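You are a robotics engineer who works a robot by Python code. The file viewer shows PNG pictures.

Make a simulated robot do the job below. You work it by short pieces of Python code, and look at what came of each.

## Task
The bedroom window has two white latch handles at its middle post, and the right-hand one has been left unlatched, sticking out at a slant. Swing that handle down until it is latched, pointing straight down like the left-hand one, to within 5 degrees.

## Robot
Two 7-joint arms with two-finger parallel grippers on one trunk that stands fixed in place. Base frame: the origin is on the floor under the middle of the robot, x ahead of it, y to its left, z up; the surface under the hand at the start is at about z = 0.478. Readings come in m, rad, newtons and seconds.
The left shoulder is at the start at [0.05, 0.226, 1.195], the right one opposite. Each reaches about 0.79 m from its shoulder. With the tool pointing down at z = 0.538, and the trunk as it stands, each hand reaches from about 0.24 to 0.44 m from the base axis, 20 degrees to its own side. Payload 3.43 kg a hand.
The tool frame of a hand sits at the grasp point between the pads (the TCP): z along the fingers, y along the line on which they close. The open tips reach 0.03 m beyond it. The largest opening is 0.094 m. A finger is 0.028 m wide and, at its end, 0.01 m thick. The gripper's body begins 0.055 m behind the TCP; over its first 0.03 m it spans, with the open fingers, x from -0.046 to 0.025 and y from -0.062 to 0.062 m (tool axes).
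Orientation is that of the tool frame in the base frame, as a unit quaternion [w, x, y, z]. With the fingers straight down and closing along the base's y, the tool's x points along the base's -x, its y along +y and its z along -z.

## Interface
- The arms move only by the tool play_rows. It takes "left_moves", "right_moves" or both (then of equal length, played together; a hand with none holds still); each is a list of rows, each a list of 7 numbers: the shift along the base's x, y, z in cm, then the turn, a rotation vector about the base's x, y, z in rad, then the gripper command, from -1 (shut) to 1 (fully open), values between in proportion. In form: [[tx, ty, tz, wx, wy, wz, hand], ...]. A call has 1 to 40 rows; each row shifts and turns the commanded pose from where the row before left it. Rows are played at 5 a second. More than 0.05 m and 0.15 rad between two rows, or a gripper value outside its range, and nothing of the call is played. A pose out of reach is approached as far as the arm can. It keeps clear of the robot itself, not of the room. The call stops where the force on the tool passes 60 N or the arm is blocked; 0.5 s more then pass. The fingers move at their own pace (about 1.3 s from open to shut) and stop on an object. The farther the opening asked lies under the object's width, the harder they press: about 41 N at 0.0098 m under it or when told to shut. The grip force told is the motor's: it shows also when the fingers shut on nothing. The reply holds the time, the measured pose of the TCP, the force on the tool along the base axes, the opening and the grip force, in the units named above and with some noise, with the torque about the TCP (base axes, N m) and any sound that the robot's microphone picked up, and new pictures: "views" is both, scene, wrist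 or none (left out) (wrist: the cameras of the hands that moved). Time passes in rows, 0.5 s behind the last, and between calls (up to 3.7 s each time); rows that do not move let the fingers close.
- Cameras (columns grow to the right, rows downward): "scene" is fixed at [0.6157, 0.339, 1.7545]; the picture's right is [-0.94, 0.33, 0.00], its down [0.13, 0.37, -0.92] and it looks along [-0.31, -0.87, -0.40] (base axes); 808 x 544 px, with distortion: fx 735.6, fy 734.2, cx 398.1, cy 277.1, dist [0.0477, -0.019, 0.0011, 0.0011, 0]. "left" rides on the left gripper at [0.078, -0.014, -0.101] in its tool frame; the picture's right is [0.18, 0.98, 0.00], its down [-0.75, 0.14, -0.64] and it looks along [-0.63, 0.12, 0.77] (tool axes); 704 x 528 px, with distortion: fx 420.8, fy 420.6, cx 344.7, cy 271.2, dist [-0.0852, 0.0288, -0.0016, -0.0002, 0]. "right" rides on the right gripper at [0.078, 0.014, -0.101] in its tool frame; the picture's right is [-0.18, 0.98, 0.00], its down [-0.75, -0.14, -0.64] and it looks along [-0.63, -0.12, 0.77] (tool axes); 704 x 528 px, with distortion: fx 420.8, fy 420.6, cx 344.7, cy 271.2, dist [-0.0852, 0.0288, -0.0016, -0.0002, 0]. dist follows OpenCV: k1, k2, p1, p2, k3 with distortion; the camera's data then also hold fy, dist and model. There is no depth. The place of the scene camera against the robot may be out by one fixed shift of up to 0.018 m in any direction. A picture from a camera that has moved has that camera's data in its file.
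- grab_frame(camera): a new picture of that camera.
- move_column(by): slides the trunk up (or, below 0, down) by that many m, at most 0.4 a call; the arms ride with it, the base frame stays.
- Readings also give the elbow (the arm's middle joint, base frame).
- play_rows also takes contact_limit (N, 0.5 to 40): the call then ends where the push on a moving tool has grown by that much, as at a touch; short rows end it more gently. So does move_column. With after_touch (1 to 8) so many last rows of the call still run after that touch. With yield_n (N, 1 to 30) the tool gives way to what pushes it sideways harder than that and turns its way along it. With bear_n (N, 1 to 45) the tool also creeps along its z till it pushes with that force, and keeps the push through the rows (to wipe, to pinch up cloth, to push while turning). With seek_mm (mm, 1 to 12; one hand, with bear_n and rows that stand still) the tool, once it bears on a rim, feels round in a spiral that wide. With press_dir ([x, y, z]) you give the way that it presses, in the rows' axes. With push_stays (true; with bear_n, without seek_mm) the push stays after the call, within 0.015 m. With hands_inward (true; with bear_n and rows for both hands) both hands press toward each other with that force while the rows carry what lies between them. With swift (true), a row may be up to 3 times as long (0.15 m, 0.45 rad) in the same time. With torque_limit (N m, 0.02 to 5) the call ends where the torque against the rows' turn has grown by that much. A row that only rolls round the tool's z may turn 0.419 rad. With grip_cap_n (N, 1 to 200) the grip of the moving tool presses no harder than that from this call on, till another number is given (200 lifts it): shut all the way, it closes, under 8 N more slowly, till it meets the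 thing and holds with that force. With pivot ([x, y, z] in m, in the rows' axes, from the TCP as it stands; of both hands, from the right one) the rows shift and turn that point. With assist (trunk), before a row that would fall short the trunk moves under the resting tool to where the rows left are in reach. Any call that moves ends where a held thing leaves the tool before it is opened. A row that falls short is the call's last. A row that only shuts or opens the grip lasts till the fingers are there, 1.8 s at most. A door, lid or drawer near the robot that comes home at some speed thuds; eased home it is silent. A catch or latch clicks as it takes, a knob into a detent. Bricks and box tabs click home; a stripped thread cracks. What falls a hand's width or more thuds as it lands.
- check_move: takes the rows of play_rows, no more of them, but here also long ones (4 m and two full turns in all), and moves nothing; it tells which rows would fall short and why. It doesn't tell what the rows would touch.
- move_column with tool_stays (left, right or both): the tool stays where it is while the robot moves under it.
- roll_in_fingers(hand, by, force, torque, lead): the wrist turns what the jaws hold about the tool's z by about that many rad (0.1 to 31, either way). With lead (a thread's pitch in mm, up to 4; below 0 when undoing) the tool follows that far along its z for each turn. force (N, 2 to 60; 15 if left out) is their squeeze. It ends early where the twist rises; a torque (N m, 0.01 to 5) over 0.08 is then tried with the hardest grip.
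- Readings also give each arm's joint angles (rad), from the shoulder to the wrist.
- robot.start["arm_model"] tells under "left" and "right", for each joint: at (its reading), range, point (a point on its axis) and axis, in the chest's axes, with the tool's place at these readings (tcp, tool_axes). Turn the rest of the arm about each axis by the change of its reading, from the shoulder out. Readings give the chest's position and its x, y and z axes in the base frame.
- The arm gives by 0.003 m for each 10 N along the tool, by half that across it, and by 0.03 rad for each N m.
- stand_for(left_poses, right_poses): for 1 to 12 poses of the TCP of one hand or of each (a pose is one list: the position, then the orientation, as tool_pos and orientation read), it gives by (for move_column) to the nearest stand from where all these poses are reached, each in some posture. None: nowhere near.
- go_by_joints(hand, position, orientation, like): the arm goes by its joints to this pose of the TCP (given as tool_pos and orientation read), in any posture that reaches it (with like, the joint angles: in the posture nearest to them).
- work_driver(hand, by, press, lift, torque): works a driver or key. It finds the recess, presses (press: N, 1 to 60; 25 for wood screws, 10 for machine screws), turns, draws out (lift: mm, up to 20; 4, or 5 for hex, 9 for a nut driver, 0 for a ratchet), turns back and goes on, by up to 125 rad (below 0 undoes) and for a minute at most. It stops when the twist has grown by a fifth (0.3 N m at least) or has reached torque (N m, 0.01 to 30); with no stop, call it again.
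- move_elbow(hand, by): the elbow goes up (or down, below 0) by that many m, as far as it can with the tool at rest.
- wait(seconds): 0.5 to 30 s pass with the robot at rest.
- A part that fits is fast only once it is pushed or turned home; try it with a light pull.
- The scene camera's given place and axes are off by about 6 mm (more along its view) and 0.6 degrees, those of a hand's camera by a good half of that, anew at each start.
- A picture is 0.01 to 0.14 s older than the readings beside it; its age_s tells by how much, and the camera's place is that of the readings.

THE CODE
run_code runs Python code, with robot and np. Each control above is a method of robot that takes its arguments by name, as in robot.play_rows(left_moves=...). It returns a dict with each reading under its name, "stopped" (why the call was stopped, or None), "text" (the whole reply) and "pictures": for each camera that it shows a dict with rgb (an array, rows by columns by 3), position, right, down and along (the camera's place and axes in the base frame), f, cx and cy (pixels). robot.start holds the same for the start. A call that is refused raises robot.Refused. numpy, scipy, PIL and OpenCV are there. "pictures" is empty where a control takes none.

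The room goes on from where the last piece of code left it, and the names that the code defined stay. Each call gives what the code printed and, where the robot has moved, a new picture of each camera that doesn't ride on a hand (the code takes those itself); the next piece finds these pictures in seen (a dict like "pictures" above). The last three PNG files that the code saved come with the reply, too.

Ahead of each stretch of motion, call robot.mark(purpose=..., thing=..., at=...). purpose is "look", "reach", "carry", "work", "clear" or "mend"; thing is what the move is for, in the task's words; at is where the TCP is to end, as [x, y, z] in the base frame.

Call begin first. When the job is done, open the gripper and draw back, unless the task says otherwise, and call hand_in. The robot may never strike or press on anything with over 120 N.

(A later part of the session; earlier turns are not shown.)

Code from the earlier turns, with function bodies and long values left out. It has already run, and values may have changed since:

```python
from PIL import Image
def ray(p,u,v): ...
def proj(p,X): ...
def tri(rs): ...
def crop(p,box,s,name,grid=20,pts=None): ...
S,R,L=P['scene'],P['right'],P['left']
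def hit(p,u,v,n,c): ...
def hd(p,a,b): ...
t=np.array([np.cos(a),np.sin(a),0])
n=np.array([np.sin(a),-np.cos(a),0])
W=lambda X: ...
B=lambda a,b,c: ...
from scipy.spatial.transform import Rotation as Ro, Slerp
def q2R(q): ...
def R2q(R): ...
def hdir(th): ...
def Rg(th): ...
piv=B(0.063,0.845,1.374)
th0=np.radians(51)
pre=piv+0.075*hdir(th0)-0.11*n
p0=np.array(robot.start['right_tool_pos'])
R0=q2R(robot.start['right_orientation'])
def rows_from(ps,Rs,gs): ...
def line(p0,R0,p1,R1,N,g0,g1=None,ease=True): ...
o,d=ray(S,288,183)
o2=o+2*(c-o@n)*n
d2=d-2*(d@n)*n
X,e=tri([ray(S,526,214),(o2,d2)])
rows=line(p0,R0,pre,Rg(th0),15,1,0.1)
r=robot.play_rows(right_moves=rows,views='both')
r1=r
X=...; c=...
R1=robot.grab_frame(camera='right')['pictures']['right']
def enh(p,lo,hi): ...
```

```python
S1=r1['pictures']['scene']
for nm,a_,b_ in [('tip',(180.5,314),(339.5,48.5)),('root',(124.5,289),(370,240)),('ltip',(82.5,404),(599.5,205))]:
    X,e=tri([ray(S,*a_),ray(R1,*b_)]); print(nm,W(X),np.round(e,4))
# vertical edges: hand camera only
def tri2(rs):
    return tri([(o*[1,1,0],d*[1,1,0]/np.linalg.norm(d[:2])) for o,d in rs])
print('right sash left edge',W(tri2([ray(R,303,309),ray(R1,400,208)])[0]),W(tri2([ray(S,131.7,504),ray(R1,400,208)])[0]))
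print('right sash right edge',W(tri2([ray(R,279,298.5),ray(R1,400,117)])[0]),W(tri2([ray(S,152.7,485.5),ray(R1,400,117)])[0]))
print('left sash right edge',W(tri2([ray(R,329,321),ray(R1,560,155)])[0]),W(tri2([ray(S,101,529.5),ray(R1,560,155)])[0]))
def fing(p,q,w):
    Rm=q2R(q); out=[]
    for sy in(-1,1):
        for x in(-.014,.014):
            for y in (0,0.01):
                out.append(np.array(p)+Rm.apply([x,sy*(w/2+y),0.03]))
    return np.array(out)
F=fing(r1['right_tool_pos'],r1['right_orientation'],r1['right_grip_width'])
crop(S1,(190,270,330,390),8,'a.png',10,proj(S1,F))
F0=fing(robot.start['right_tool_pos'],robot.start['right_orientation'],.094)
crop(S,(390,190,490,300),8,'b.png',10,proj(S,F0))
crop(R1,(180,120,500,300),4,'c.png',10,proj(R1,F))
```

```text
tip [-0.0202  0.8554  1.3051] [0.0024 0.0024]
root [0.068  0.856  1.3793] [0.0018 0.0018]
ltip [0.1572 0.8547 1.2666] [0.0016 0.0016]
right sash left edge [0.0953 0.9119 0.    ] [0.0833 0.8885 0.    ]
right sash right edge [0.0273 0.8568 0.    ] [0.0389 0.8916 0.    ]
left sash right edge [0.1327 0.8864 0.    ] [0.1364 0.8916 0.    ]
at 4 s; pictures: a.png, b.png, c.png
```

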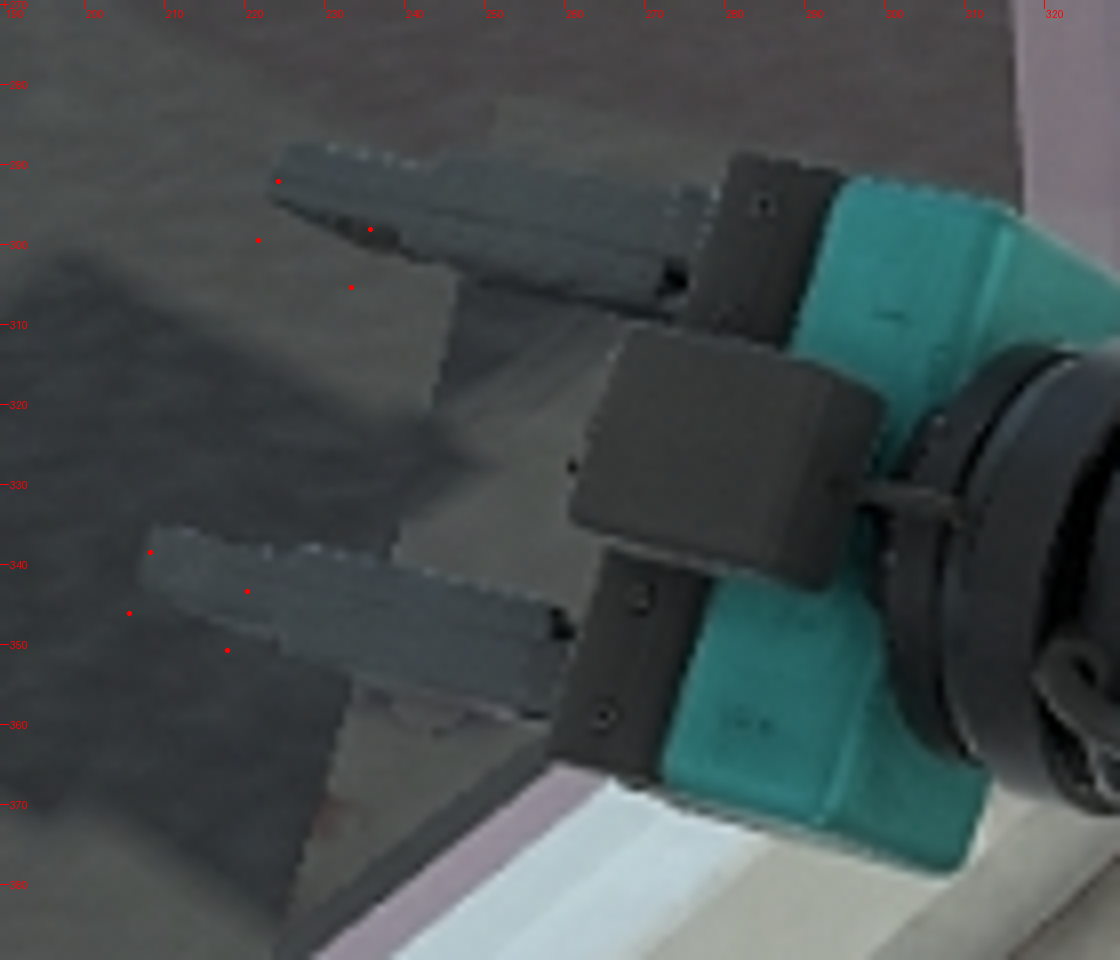

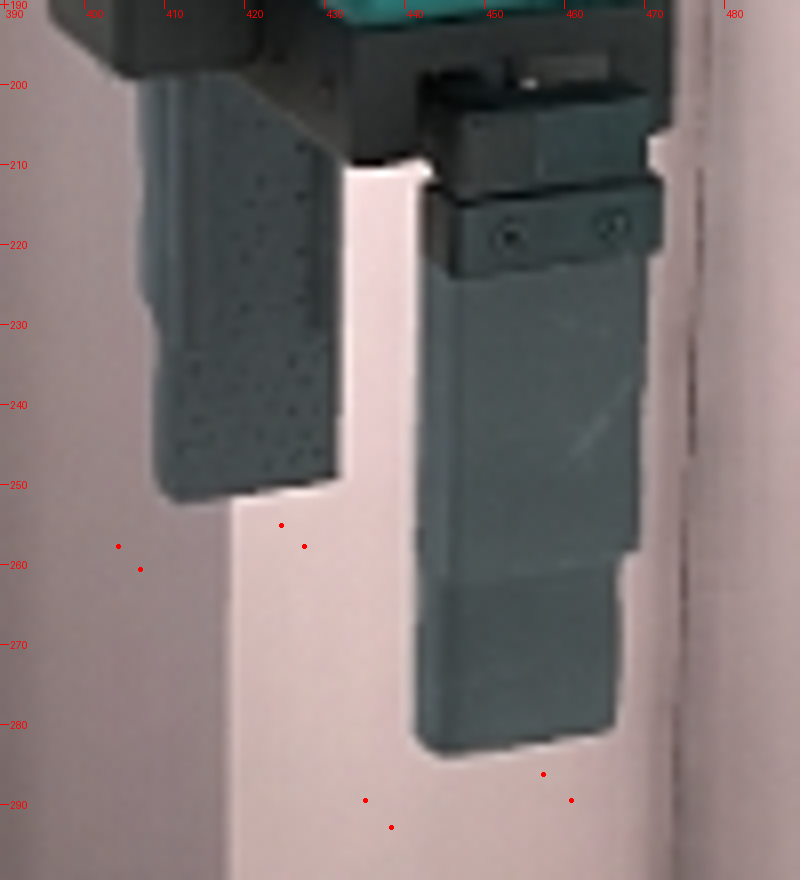

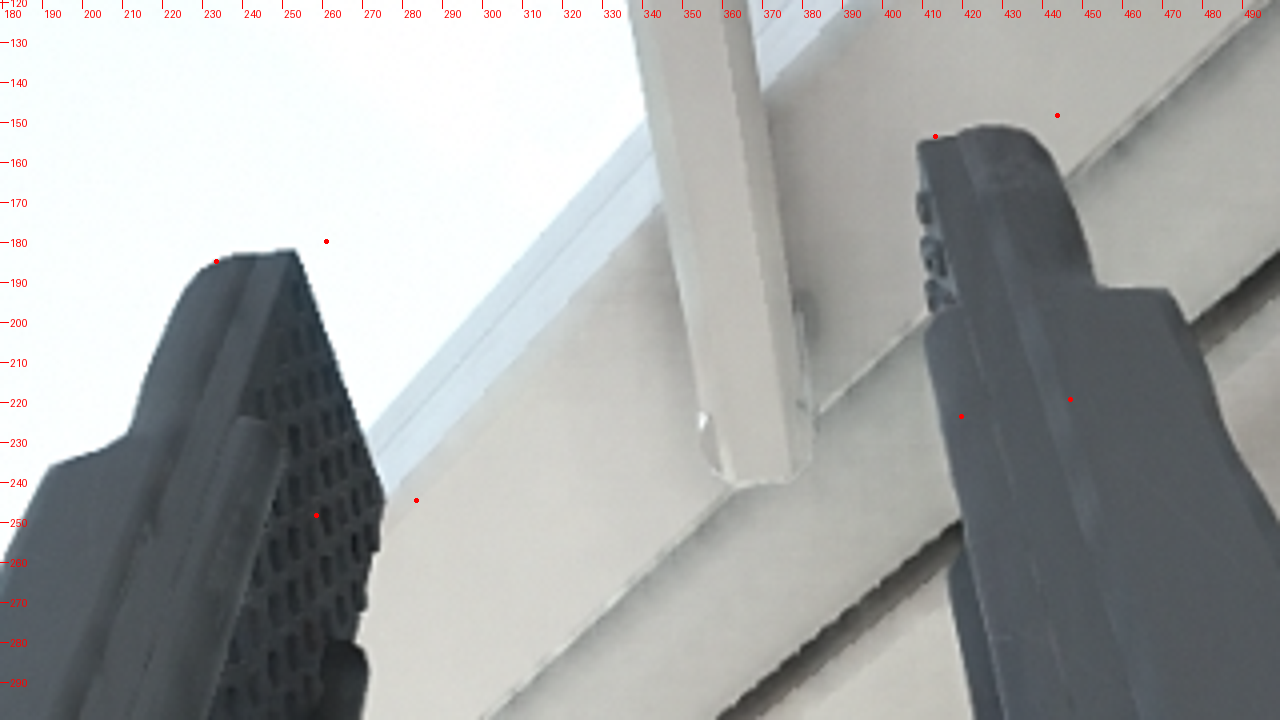

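```python
from scipy.optimize import least_squares
def adj(p,x):
    M=np.stack([p['right'],p['down'],p['along']],1)
    q=dict(p); q['position']=p['position']+M@x[:3]; M2=M@Ro.from_rotvec(x[3:6]).as_matrix()
    q['right'],q['down'],q['along']=M2.T; return q
print(np.round(proj(S,F0),1)); print(np.round(proj(S,F),1)); print(np.round(proj(R1,F),1)); print(np.round(proj(R,F0),1))
FL=fing(robot.start['left_tool_pos'],robot.start['left_orientation'],.094)
print(np.round(proj(S,FL),1))
crop(S,(590,380,770,540),6,'a.png',10,proj(S,FL))
crop(R,(150,120,530,280),4,'b.png',10,proj(R,F0))
crop(enh(S,60,230),(100,275,190,330),14,'c.png',5)
```

```text
[[407.  260.6]
 [404.3 257.8]
 [427.6 257.9]
 [424.7 255.1]
 [435.1 289.6]
 [438.4 293. ]
 [457.4 286.3]
 [460.9 289.6]]
[[221.8 299.6]
 [224.3 292.2]
 [233.4 305.4]
 [235.8 298.2]
 [208.4 338.6]
 [205.7 346.2]
 [220.5 343.5]
 [217.9 350.9]]
[[283.5 244.5]
 [258.7 248.4]
 [261.2 179.9]
 [233.7 184.9]
 [419.9 223.6]
 [447.  219.5]
 [413.4 153.5]
 [443.9 148.5]]
[[237.5 253.3]
 [213.8 257. ]
 [210.8 191.6]
 [184.8 196.4]
 [480.5 216.1]
 [507.7 212.1]
 [481.7 145.2]
 [512.2 140.3]]
[[604.1 433.3]
 [596.9 426.3]
 [633.9 426.6]
 [626.4 419.9]
 [684.1 510.2]
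 [694.2 520. ]
 [717.5 501.3]
 [728.1 510.8]]
at 4 s; pictures: a.png, b.png, c.png
```

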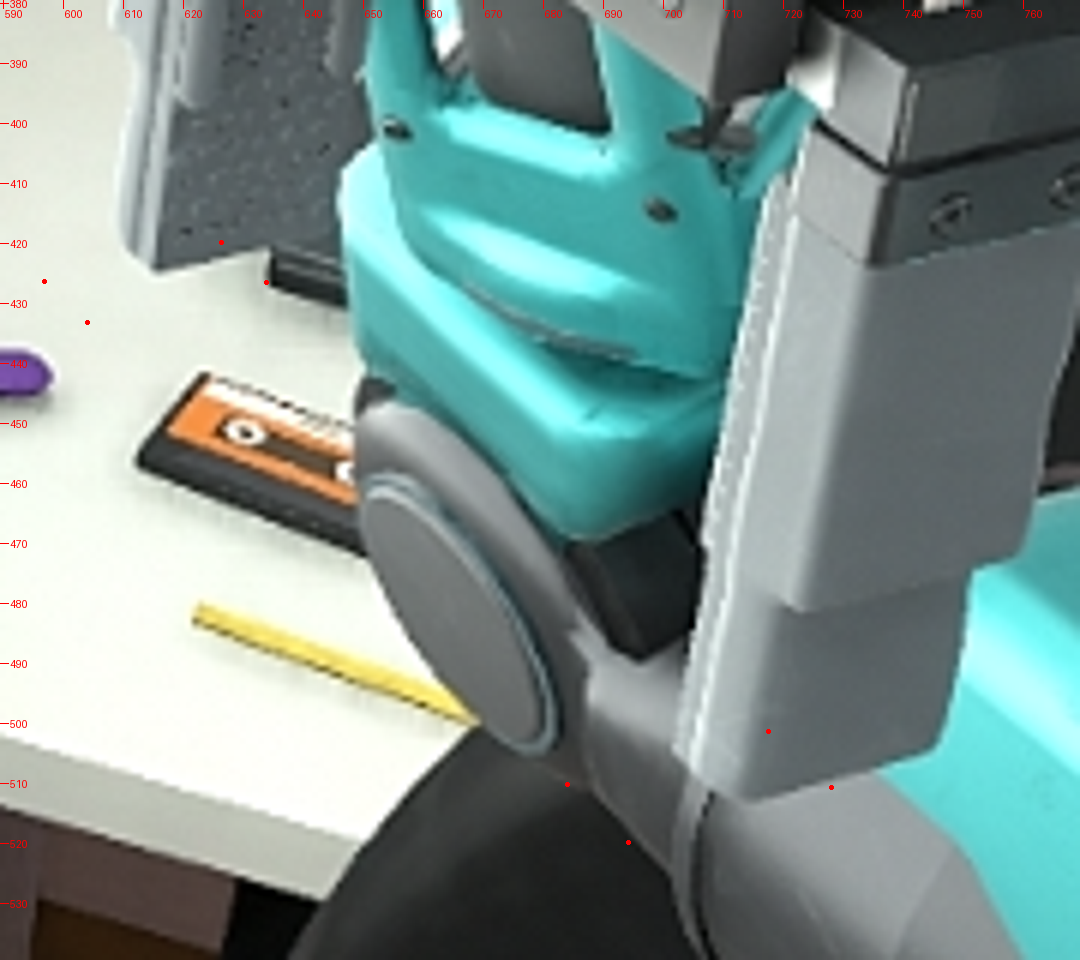

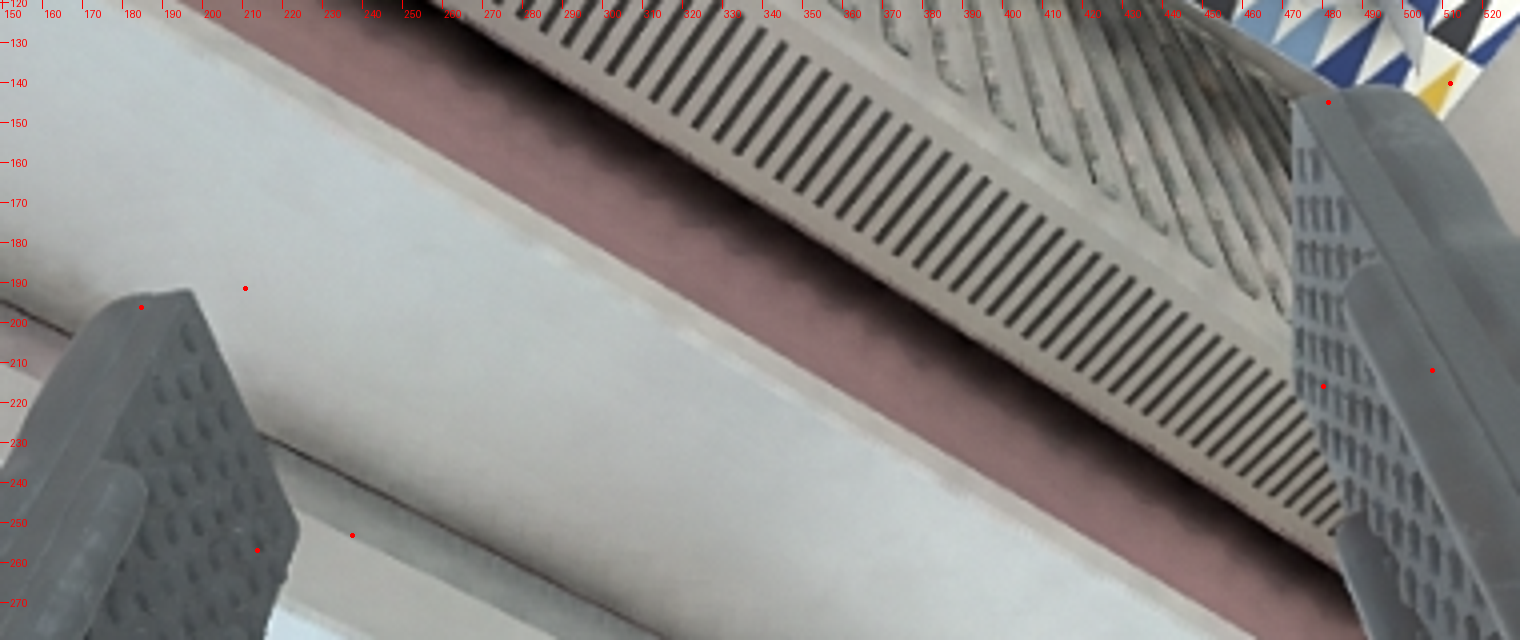

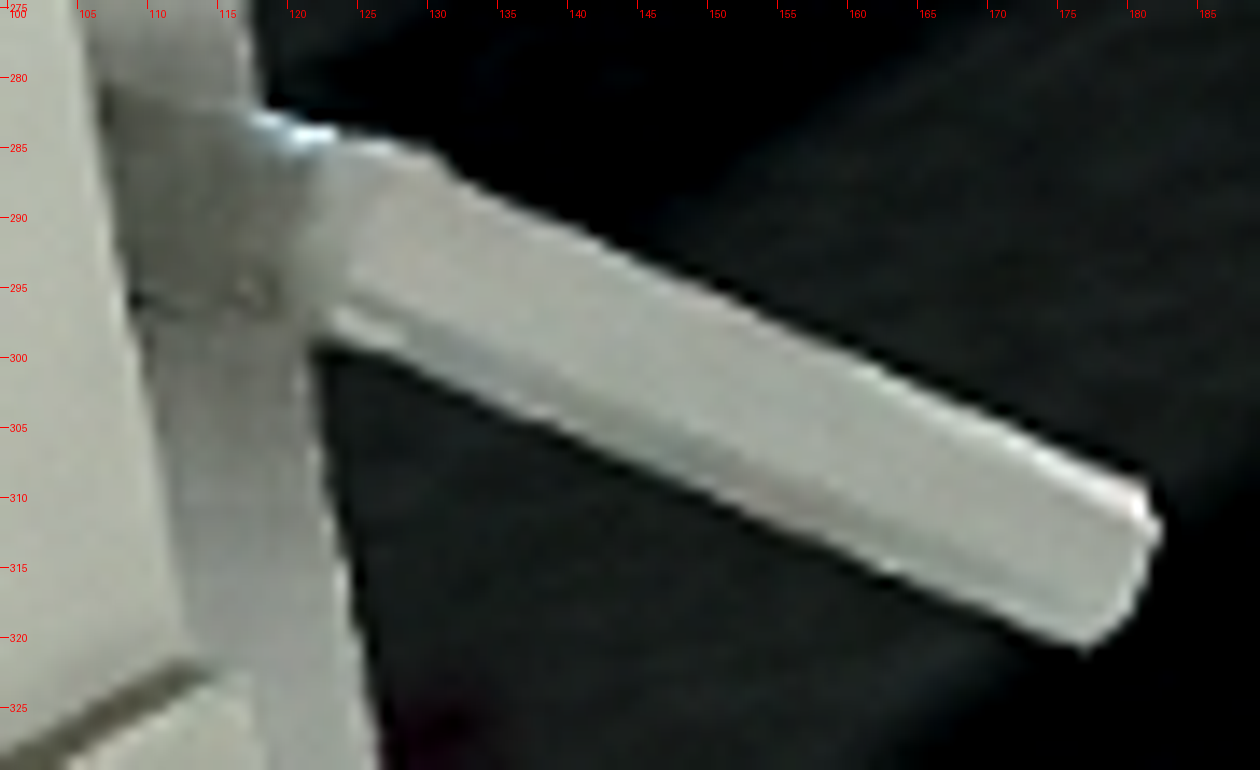

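```python
Rt=q2R([0,0,1,0])
# hand camera in the tool frame
def camtool():
    Rm=q2R(robot.start['right_orientation']).inv()
    q=dict(R); q['position']=np.array([0.078,0.014,-0.101])
    for k in('right','down','along'): q[k]=Rm.apply(R[k])
    return q
CT=camtool()
obsS=[(F0[0],(412,252.5)),(F0[2],(432,249.5)),(F0[4],(441.5,281.5)),(F0[5],(444.8,284.6)),(F0[7],(466.8,281)),
      (F[0],(223,294)),(F[2],(235,300)),(F[4],(209,334)),(F[5],(206.5,342)),
      (FL[0],(615.5,424.5)),(FL[4],(701.5,504.5)),(FL[5],(712,514)),(FL[7],(746,504.5))]
obsT=[((.014,-.047,.03),(197,192)),((-.014,-.047,.03),(224.5,252)),((.014,.047,.03),(472.5,145)),
      ((.014,-.026,.03),(253,182)),((-.014,-.026,.03),(276,245)),((.014,.026,.03),(409,155))]
pairs=[((131.7,504),R,(303,309)),((152.7,485.5),R,(279,298.5)),((136,534),R,(304.5,287)),((101,529.5),R,(329,321)),
       ((180.8,315.5),R1,(339.5,48.5)),((124.5,288.5),R1,(370,240)),((82.5,404),R1,(599.5,205))]
def res(x):
    s=adj(S,x[:6]); e=[]
    for X,u in obsS: e+=list((proj(s,X)[0]-u)/1.5)
    for X,u in obsT: e+=list((proj(adj(CT,x[6:12]),np.array(X))[0]-u)/2.5)
    for i,(a_,c_,b_) in enumerate(pairs):
        X=x[12+3*i:15+3*i]
        e+=list(proj(s,X)[0]-a_)+list(proj(adj(c_,x[6:12]),X)[0]-b_)
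    e+=list(x[:3]/.012)+list(x[3:6]/.008)+list(x[6:9]/.0025)+list(x[9:12]/.005)
    return np.array(e)
x0=np.r_[np.zeros(12),np.concatenate([tri([ray(S,*a_),ray(c_,*b_)])[0] for a_,c_,b_ in pairs])]
so=least_squares(res,x0); x=so.x
print(np.round(x[:12],4),so.cost); print(np.round(so.fun,1))
for X in x[12:].reshape(-1,3): print(W(X))
xs,xr=x[:6],x[6:12]
Sc=adj(S,xs);Rc=adj(R,xr);R1c=adj(R1,xr)
print(hd(Sc,(378,331),(153,543)),hd(Sc,(362,305),(152.5,483)),hd(Sc,(433,344),(262,543)),hd(Rc,(215,228),(418,331)),hd(Rc,(0,121),(418,331)))
for nm,a_,b_ in [('RL',(131.7,504),(400,208)),('RR',(152.7,485.5),(400,117)),('LR',(101,529.5),(560,155))]:
    print(nm,W(tri2([ray(Sc,*a_),ray(R1c,*b_)])[0]))
```

```text
[-0.0018  0.0081  0.0167 -0.001  -0.0038  0.0056  0.0027  0.0003  0.0029
 -0.0012  0.002  -0.0003] 6.9213217536735465
[-0.5  0.3  0.2  0.4 -0.8  0.1 -0.7  0.3 -0.1  0.4  0.1 -0.2 -0.  -0.1
  0.5 -0.4  0.4 -0.6  0.5  0.7 -0.3 -0.4 -0.1 -0.1  0.5 -0.2  0.1 -0.2
  0.4  0.8 -0.4 -0.3  0.6 -0.4  0.5  0.4 -0.8 -0.1 -0.1 -0.1  0.1 -0.1
 -0.1 -0.1  0.1 -0.2  0.1  0.1 -0.1  0.2  0.1  0.1 -0.1  0.1  0.2 -0.7
  0.3 -0.1 -0.1  0.4 -0.2  0.1 -0.  -0.   0.  -0.  -0.1  0.7  1.4 -0.1
 -0.5  0.7  1.1  0.1  1.1 -0.2  0.4 -0.1]
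[0.0879 0.8867 1.0521]
[0.045  0.8892 1.0507]
[0.0874 0.8891 0.998 ]
[0.1398 0.8899 1.0494]
[-0.0156  0.8517  1.3019]
[0.0704 0.8532 1.3753]
[0.1589 0.8529 1.2649]
45.262536891264695 45.49913976832282 45.80609009078774 44.73930449002969 45.1459546103941
RL [0.0864 0.8884 0.    ]
RR [0.0423 0.8919 0.    ]
LR [0.1388 0.8912 0.    ]
at 4 s; pictures: none, as the robot has not moved
```

```python
for u in [(354.5,229),(382.5,227),(368.5,228.5)]: print(W(hit(R1c,*u,n,0.855)))
A=hit(R1c,339.5,48.5,n,.8525);Bp=hit(R1c,370.3,240,n,.8525);d=A-Bp
print(W(A),W(Bp),np.degrees(np.arctan2(-d@t,-d[2])))
print('width',np.linalg.norm(hit(R1c,323,50,n,.856)-hit(R1c,355.5,44,n,.856)))
piv=B(0.0648,0.845,1.3703); th0=np.radians(49.6); rad=0.075
g=piv+rad*hdir(th0); print(g,W(g))
rows=line(pre,Rg(np.radians(51)),g,Rg(th0),7,0.1,-0.05)
ths=np.linspace(th0,-0.03,12)
print(robot.check_move(right_moves=rows+rows_from([piv+rad*hdir(x) for x in ths],[Rg(x) for x in ths],[-1]*11))['text'])
print(W(np.array(r1['right_tool_pos'])),W(pre),(q2R(r1['right_orientation'])*Rg(np.radians(51)).inv()).as_rotvec())
```

```text
[0.0583 0.855  1.3761]
[0.0706 0.855  1.3637]
[0.0647 0.855  1.3701]
[-0.0155  0.8525  1.3021] [0.0703 0.8525 1.3747] 49.7771182115371
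width 0.015689241813019453
[ 0.60603088 -0.5889063   1.32169101] [0.0077 0.845  1.3217]
every row is in reach
[0.0034 0.7356 1.3258] [0.0047 0.735  1.3268] [ 0.00018034 -0.00395319  0.00065333]
at 4 s; pictures: scene
```

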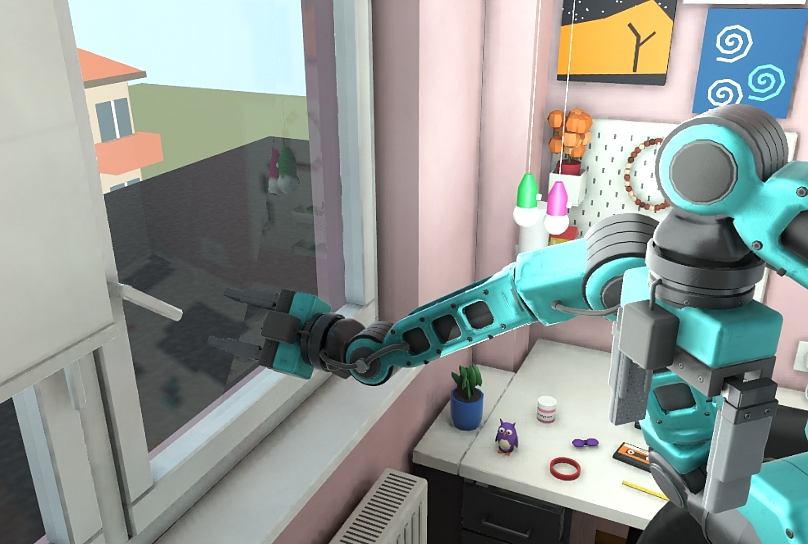

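```python
robot.mark(purpose='reach',thing='right-hand window latch handle',at=[float(x) for x in g])
rows=line(np.array(r1['right_tool_pos']),Rg(np.radians(51)),g,Rg(th0),7,0.1,-0.15)
r2=robot.play_rows(right_moves=rows,views='both')
def show(r):
    print('stopped',r['stopped'],'t',r['t'])
    Rm=q2R(r['right_orientation']); xx=Rm.apply([1,0,0])
    print('W',W(np.array(r['right_tool_pos'])),'ang',np.degrees(np.arctan2(-xx@t,-xx[2])),'z',W(Rm.apply([0,0,1])))
    print('F',W(np.array(r['right_force'])),'T',W(np.array(r['right_wrist_torque'])))
    print('\n'.join(l for l in r['text'].split('\n') if not l.startswith(('left','chest','trunk'))))
show(r2)
R2=adj(r2['pictures']['right'],xr)
crop(R2,(0,0,704,528),2,'r2.png',50,proj(R2,np.array([A,Bp])))
```

```text
stopped None t 5.5
W [0.0082 0.8446 1.3238] ang 49.381062830599824 z [ 0.0031  1.     -0.0022]
F [-0.1392 -0.425   0.9   ] T [-0.0069 -0.0354 -0.01  ]
t: 5.5
right_tool_pos: [0.6061, -0.5883, 1.3238]
right_orientation: [0.482, -0.03, 0.707, -0.516]
right_force: [-0.4, 0.2, 0.9]
right_wrist_torque: [-0.03, 0.02, -0.01]
right_grip_width: 0.0392
right_finger_force: 0.0
right_joint angles: [2.379, 0.056, 2.372, 1.319, 0.389, -0.335, 2.382]
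right_elbow: [0.2694, -0.2555, 1.4045]
right joints allow a turn about the tool's z of: [1.047, -6.283]
at 6 s; pictures: scene, r2.png
```

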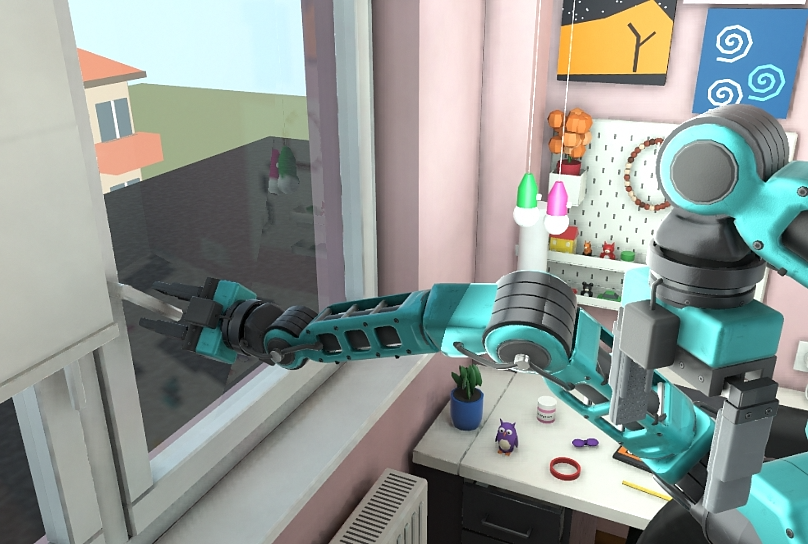

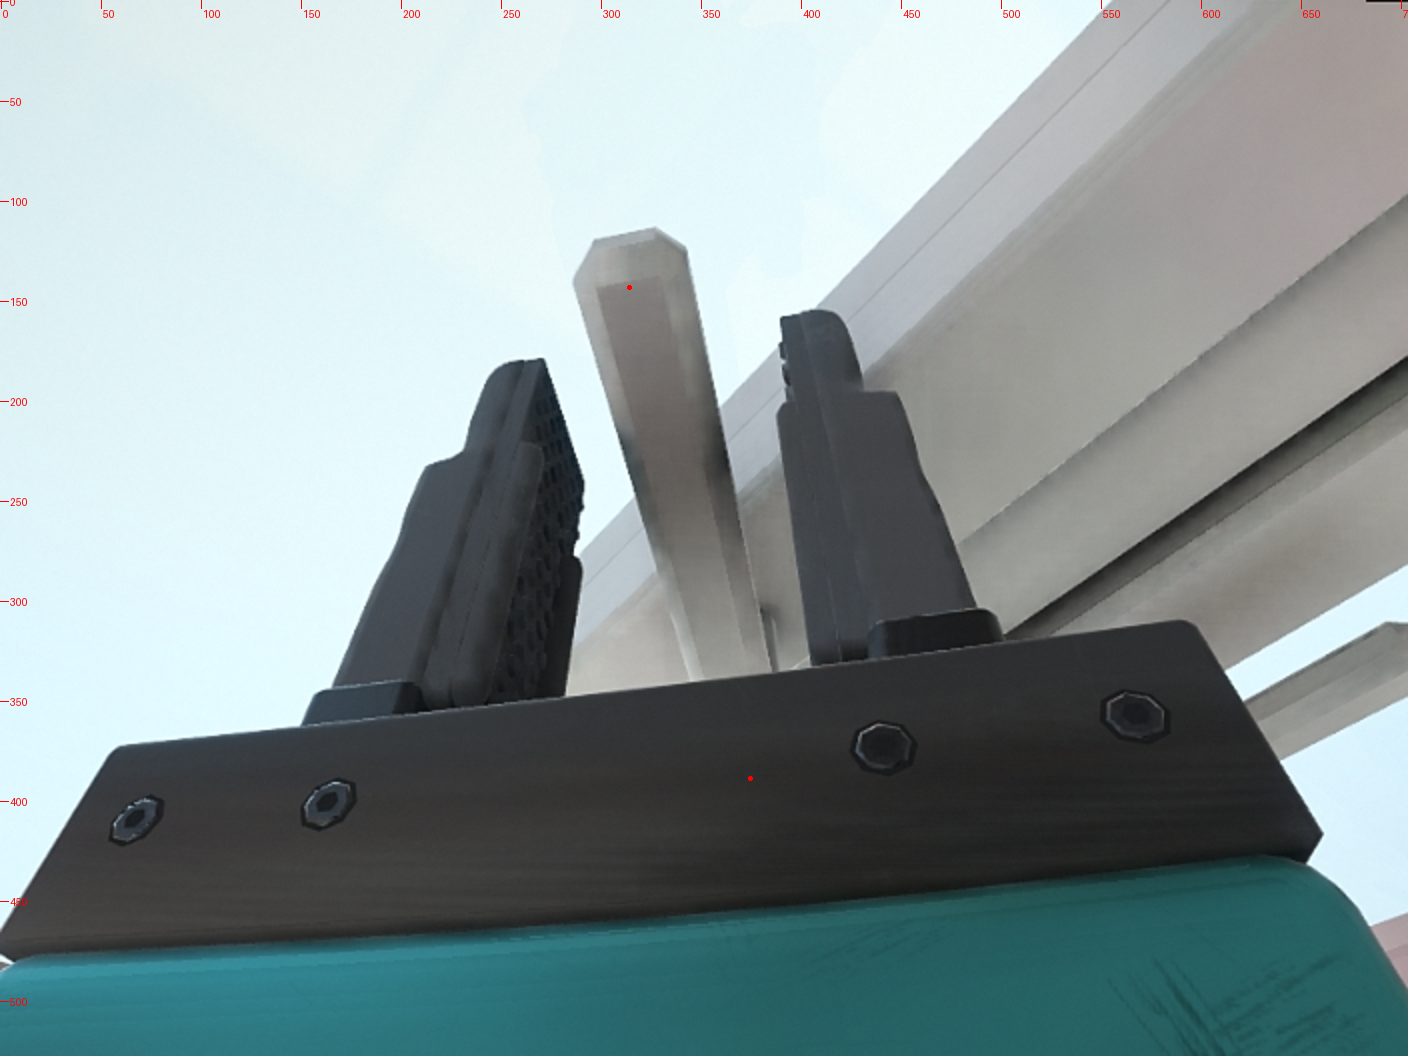

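```python
r3=robot.play_rows(right_moves=[[0,0,0,0,0,0,-1]],grip_cap_n=25,views='wrist')
show(r3)
Image.fromarray(r3['pictures']['right']['rgb']).save('r3.png')
```

```text
stopped None t 6.9
W [0.0084 0.8456 1.323 ] ang 49.74629255045968 z [-4.e-04  1.e+00 -1.e-03]
F [ 0.1429 -0.2821  0.7   ] T [-0.0067 -0.0778 -0.22  ]
t: 6.9
right_tool_pos: [0.607, -0.5888, 1.323]
right_orientation: [0.48, -0.031, 0.707, -0.519]
right_force: [-0.1, 0.3, 0.7]
right_mean force: [0.16, 0.2, -0.09]
right_wrist_torque: [-0.06, 0.05, -0.22]
right_grip_width: 0.0156
right_finger_force: 22.9
right_joint angles: [2.375, 0.052, 2.368, 1.319, 0.393, -0.335, 2.381]
right_elbow: [0.2699, -0.2522, 1.4031]
right joints allow a turn about the tool's z of: [1.047, -6.283]
at 7 s; pictures: scene, r3.png
```

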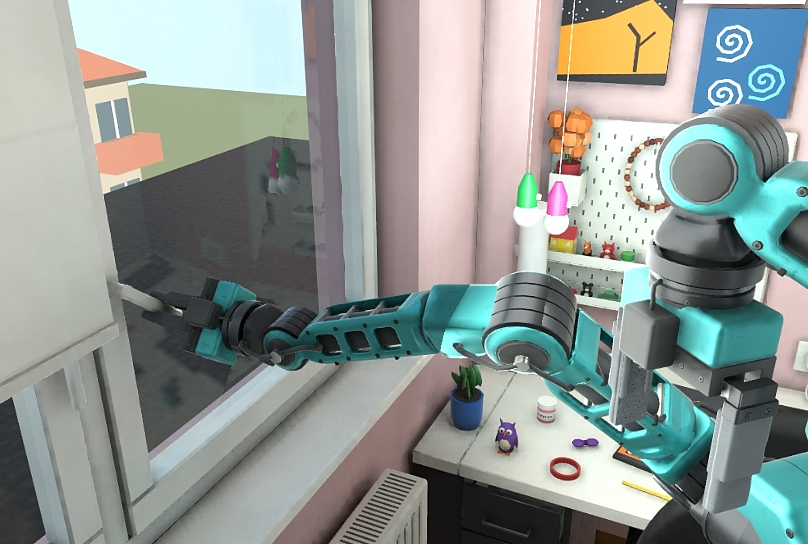

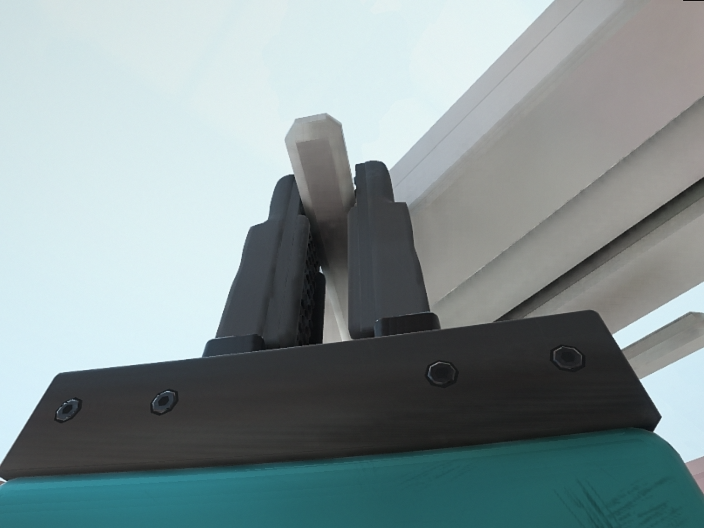

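```python
pc=np.array(r3['right_tool_pos']); pv=B(0.0648,pc@n,1.3703)
N=14
w=np.minimum(1,np.minimum(np.arange(1,N+1),np.arange(N,0,-1))/2); s=np.r_[0,np.cumsum(w)/w.sum()]
rv=(Rg(0)*Rg(np.radians(49.8)).inv()).as_rotvec()
Rs=[Ro.from_rotvec(rv*k) for k in s]; ps=[pv+Q.apply(pc-pv) for Q in Rs]
print(W(ps[-1]))
robot.mark(purpose='work',thing='right-hand window latch handle',at=[float(x) for x in ps[-1]])
r4=robot.play_rows(right_moves=rows_from(ps,Rs,[-1]*N),contact_limit=30,views='both')
show(r4)
Image.fromarray(r4['pictures']['right']['rgb']).save('r4.png')
crop(r4['pictures']['scene'],(40,250,260,470),5,'s4.png')
```

```text
[0.0646 0.8456 1.2967]
stopped None t 10.2
W [0.0639 0.8462 1.2971] ang 0.40561019972280127 z [-0.0047  1.      0.0014]
F [-1.3527  1.7607  1.5   ] T [ 0.0576 -0.1977 -0.23  ]
t: 10.2
right_tool_pos: [0.6464, -0.5498, 1.2971]
right_orientation: [0.653, 0.268, 0.654, -0.273]
right_force: [0.3, -2.2, 1.5]
right_wrist_torque: [-0.1, 0.18, -0.23]
right_grip_width: 0.0156
right_finger_force: 22.1
right_joint angles: [2.335, 0.077, 2.569, 1.244, 0.792, -0.424, 2.758]
right_elbow: [0.2804, -0.2597, 1.3907]
right joints allow a turn about the tool's z of: [0.175, -6.283]
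at 10 s; pictures: scene, r4.png, s4.png
```

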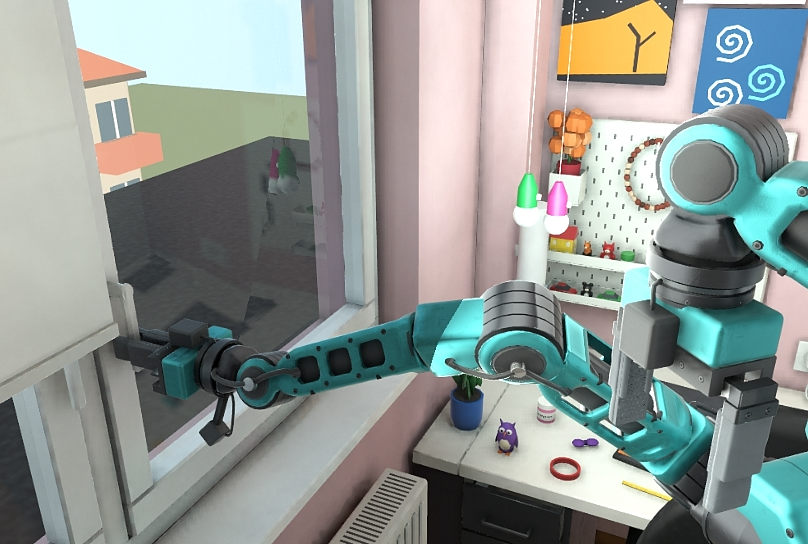

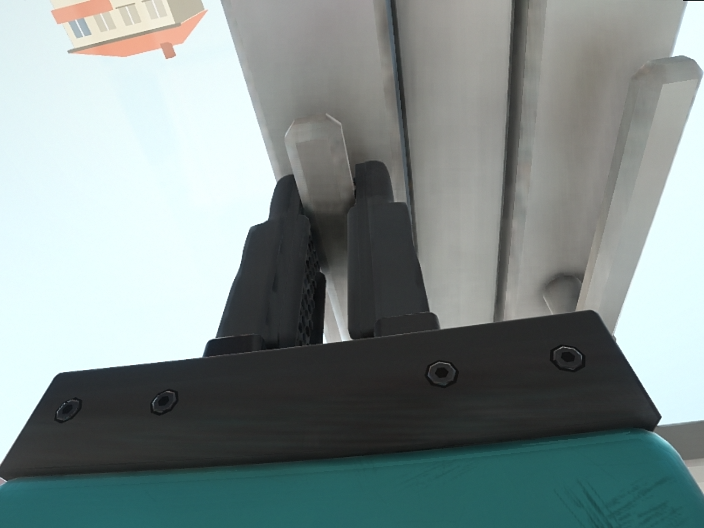

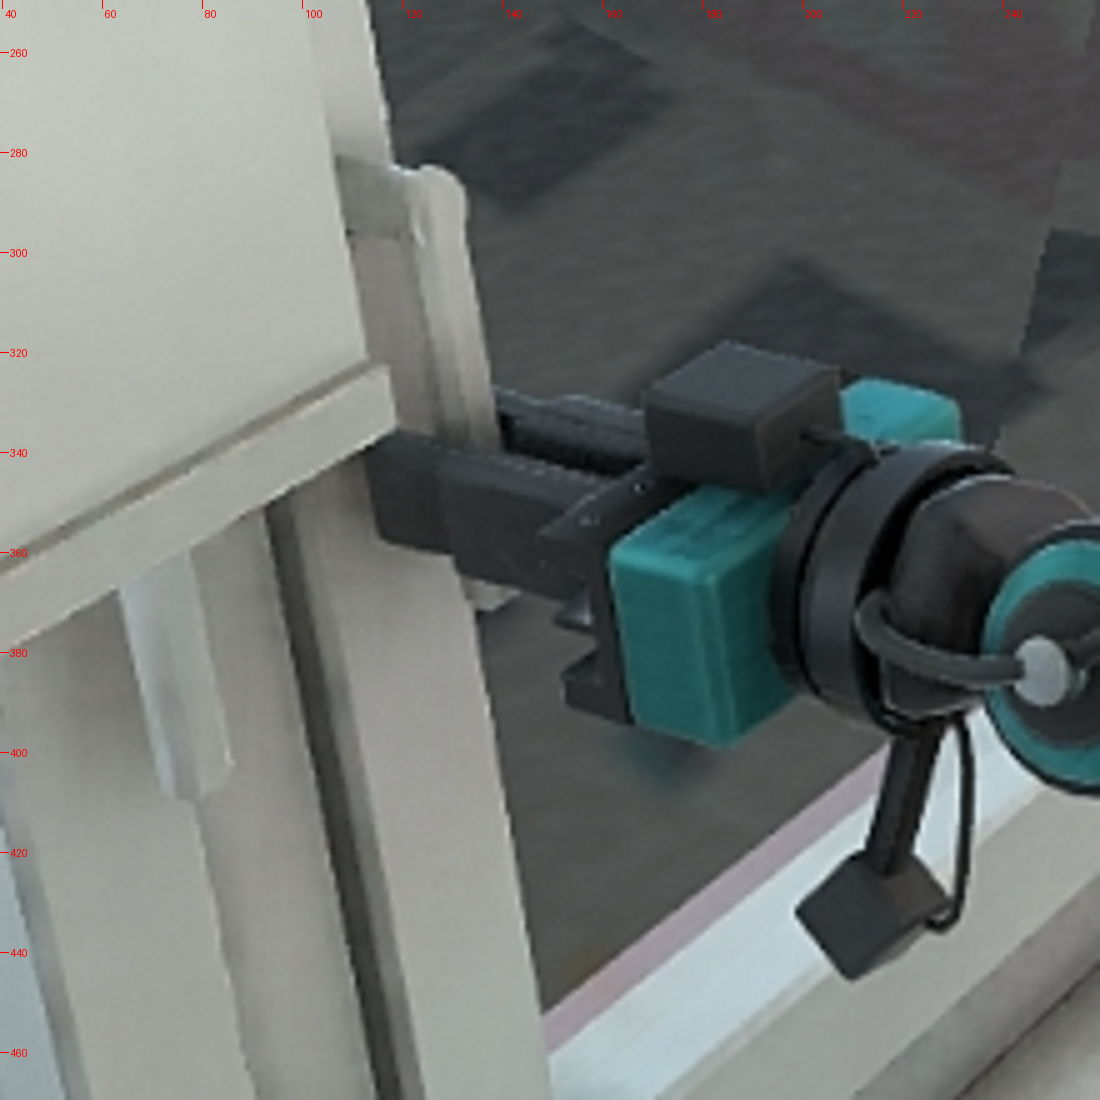

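```python
R4=adj(r4['pictures']['right'],xr)
tip=hit(R4,314,141,n,.8525); d=tip-B(0.0648,.8525,1.3703); print(W(tip),np.degrees(np.arctan2(-d@t,-d[2])))
a1=hit(Sc,132.5,298,n,.854);a2=hit(Sc,139,337,n,.854);d=a2-a1;print(W(a1),W(a2),np.degrees(np.arctan2(-d@t,-d[2])))
p4=np.array(r4['right_tool_pos']); out=p4-0.13*n-0.02*t
I=Ro.identity()
rows=[[0,0,0,0,0,0,-0.15]]
ps=[p4-n*a_-t*b_ for a_,b_ in [(0,0),(.01,0),(.03,0),(.06,.004),(.09,.011),(.115,.017),(.13,.02)]]
rows+=rows_from(ps,[I]*7,[-.15,-.05,.15,.4,.7,1])
print(robot.check_move(right_moves=rows)['text'])
```

```text
[0.0658 0.8525 1.2649] -0.5574607092034841
[0.0596 0.854  1.3584] [0.0594 0.854  1.3041] 0.14995876488999965
right hand would fall short: row 6 (row 6: joint 3, 7 at its end (1 is at the shoulder); short by 0.018 m and 0.017 rad; another posture of the arm reaches the last pose; with assist the robot looks for a place from which the rows are in reach)
at 10 s; pictures: scene
```

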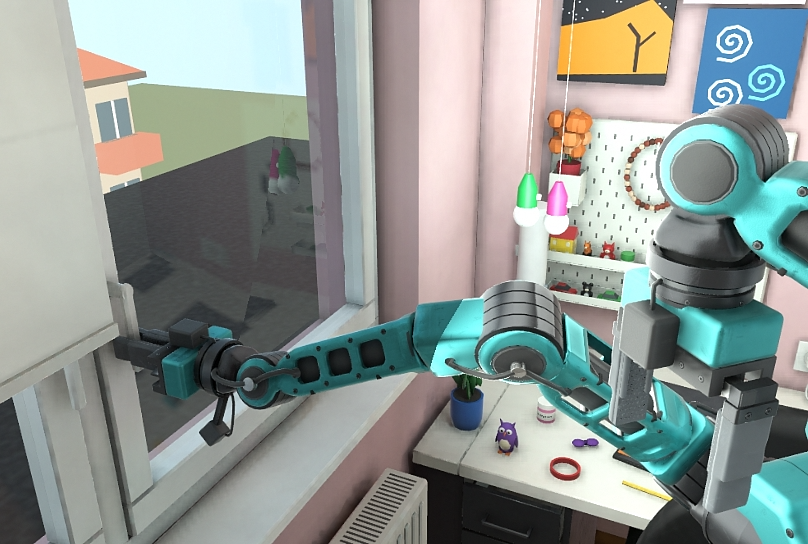

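```python
way=[(0,0,0),(.01,0,0),(.03,0,0),(.055,.006,.06),(.08,.017,.16),(.105,.03,.26),(.122,.04,.33),(.13,.045,.36)]
ps=[p4-n*a_-t*b_ for a_,b_,c_ in way]; Rs=[Rg(c_) for a_,b_,c_ in way]
rows=[[0,0,0,0,0,0,-0.15]]+rows_from(ps,Rs,[-.15,-.1,.1,.35,.6,.85,1])
ck=robot.check_move(right_moves=rows)['text']; print(ck)
if ck.startswith('every row'):
    robot.mark(purpose='clear',thing='right-hand window latch handle',at=[float(x) for x in ps[-1]])
    r5=robot.play_rows(right_moves=rows,views='both'); show(r5)
    R5=adj(robot.grab_frame(camera='right')['pictures']['right'],xr)
    ref=np.array([B(0.0648,.8525,z) for z in (1.3703,1.32,1.265)])
    crop(R5,(0,0,704,528),2,'r5.png',50,proj(R5,ref))
    S5=adj(r5['pictures']['scene'],xs)
    crop(S5,(40,260,200,420),6,'s5.png',10,proj(S5,ref))
```

```text
every row is in reach
stopped None t 12.7
W [0.02   0.717  1.2971] ang 20.281213018976516 z [-0.0019  1.      0.003 ]
F [ 0.4968 -0.351  -0.7   ] T [ 0.0495 -0.0068 -0.02  ]
t: 12.7
right_tool_pos: [0.5237, -0.4901, 1.2971]
right_orientation: [0.597, 0.15, 0.69, -0.381]
right_force: [0.1, 0.6, -0.7]
right_wrist_torque: [0.03, 0.04, -0.02]
right_grip_width: 0.0934
right_finger_force: 0.0
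right_joint angles: [2.642, -0.185, 2.529, 1.915, 0.469, -0.613, 2.827]
right_elbow: [0.2067, -0.1797, 1.4508]
right joints allow a turn about the tool's z of: [0.175, -0.524]
at 13 s; pictures: scene, r5.png, s5.png
```

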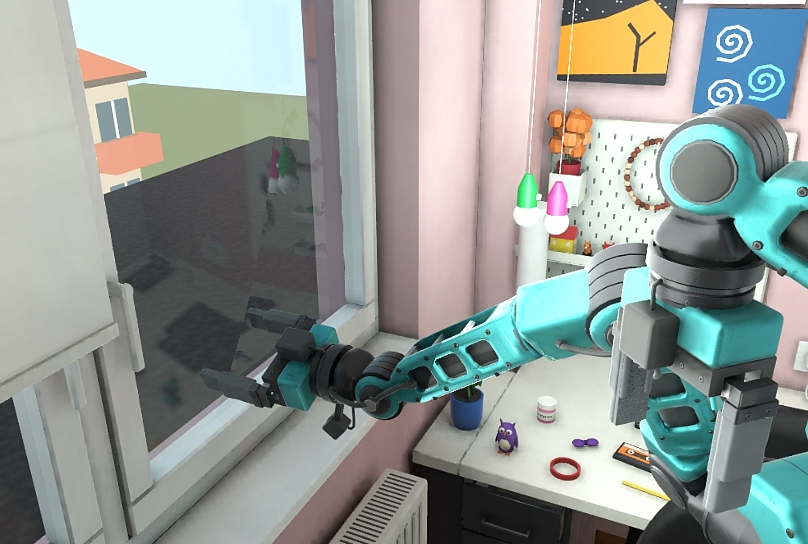

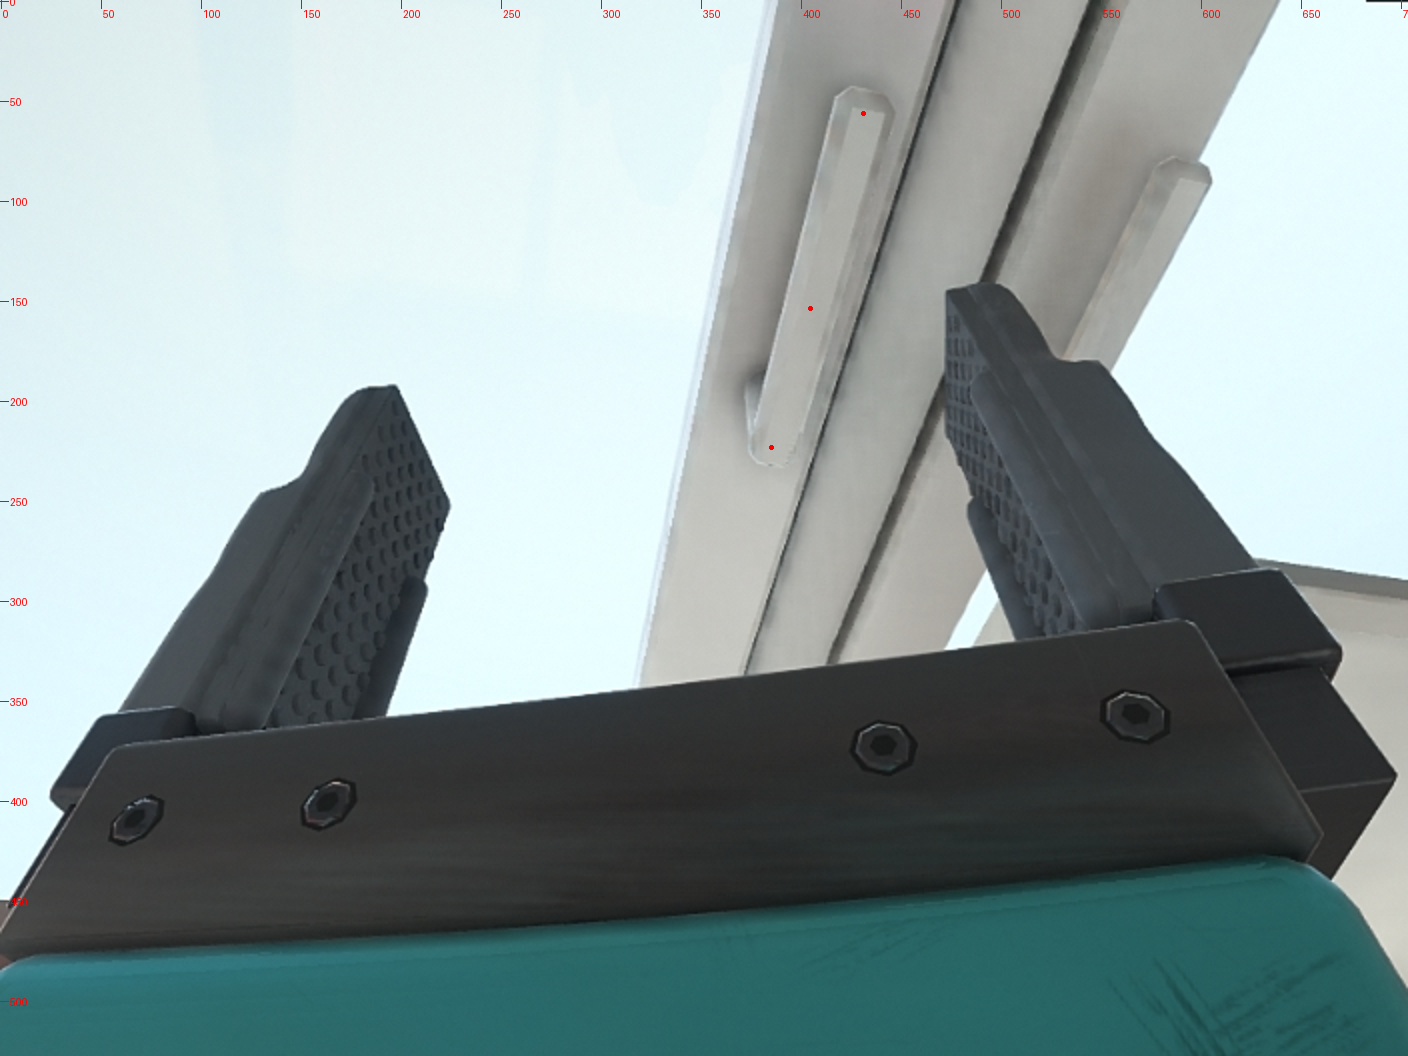

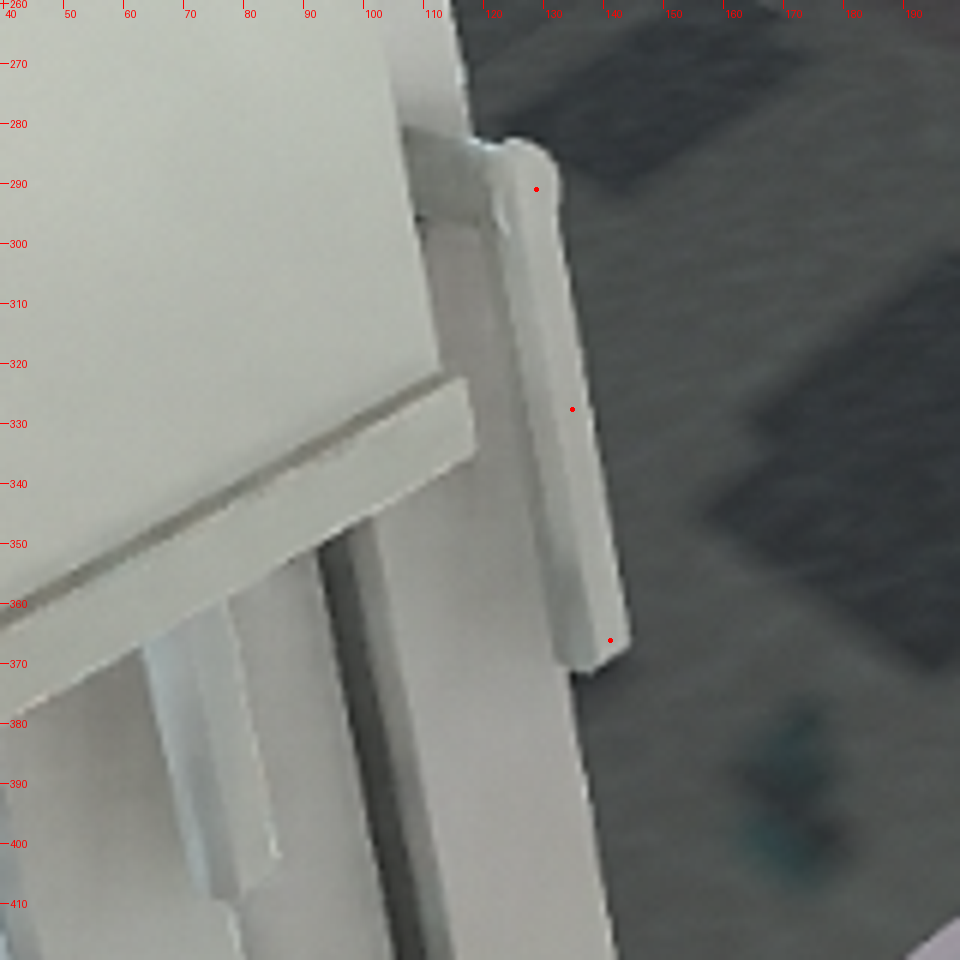

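Request:
hand_in()

```text
Handed in.
```

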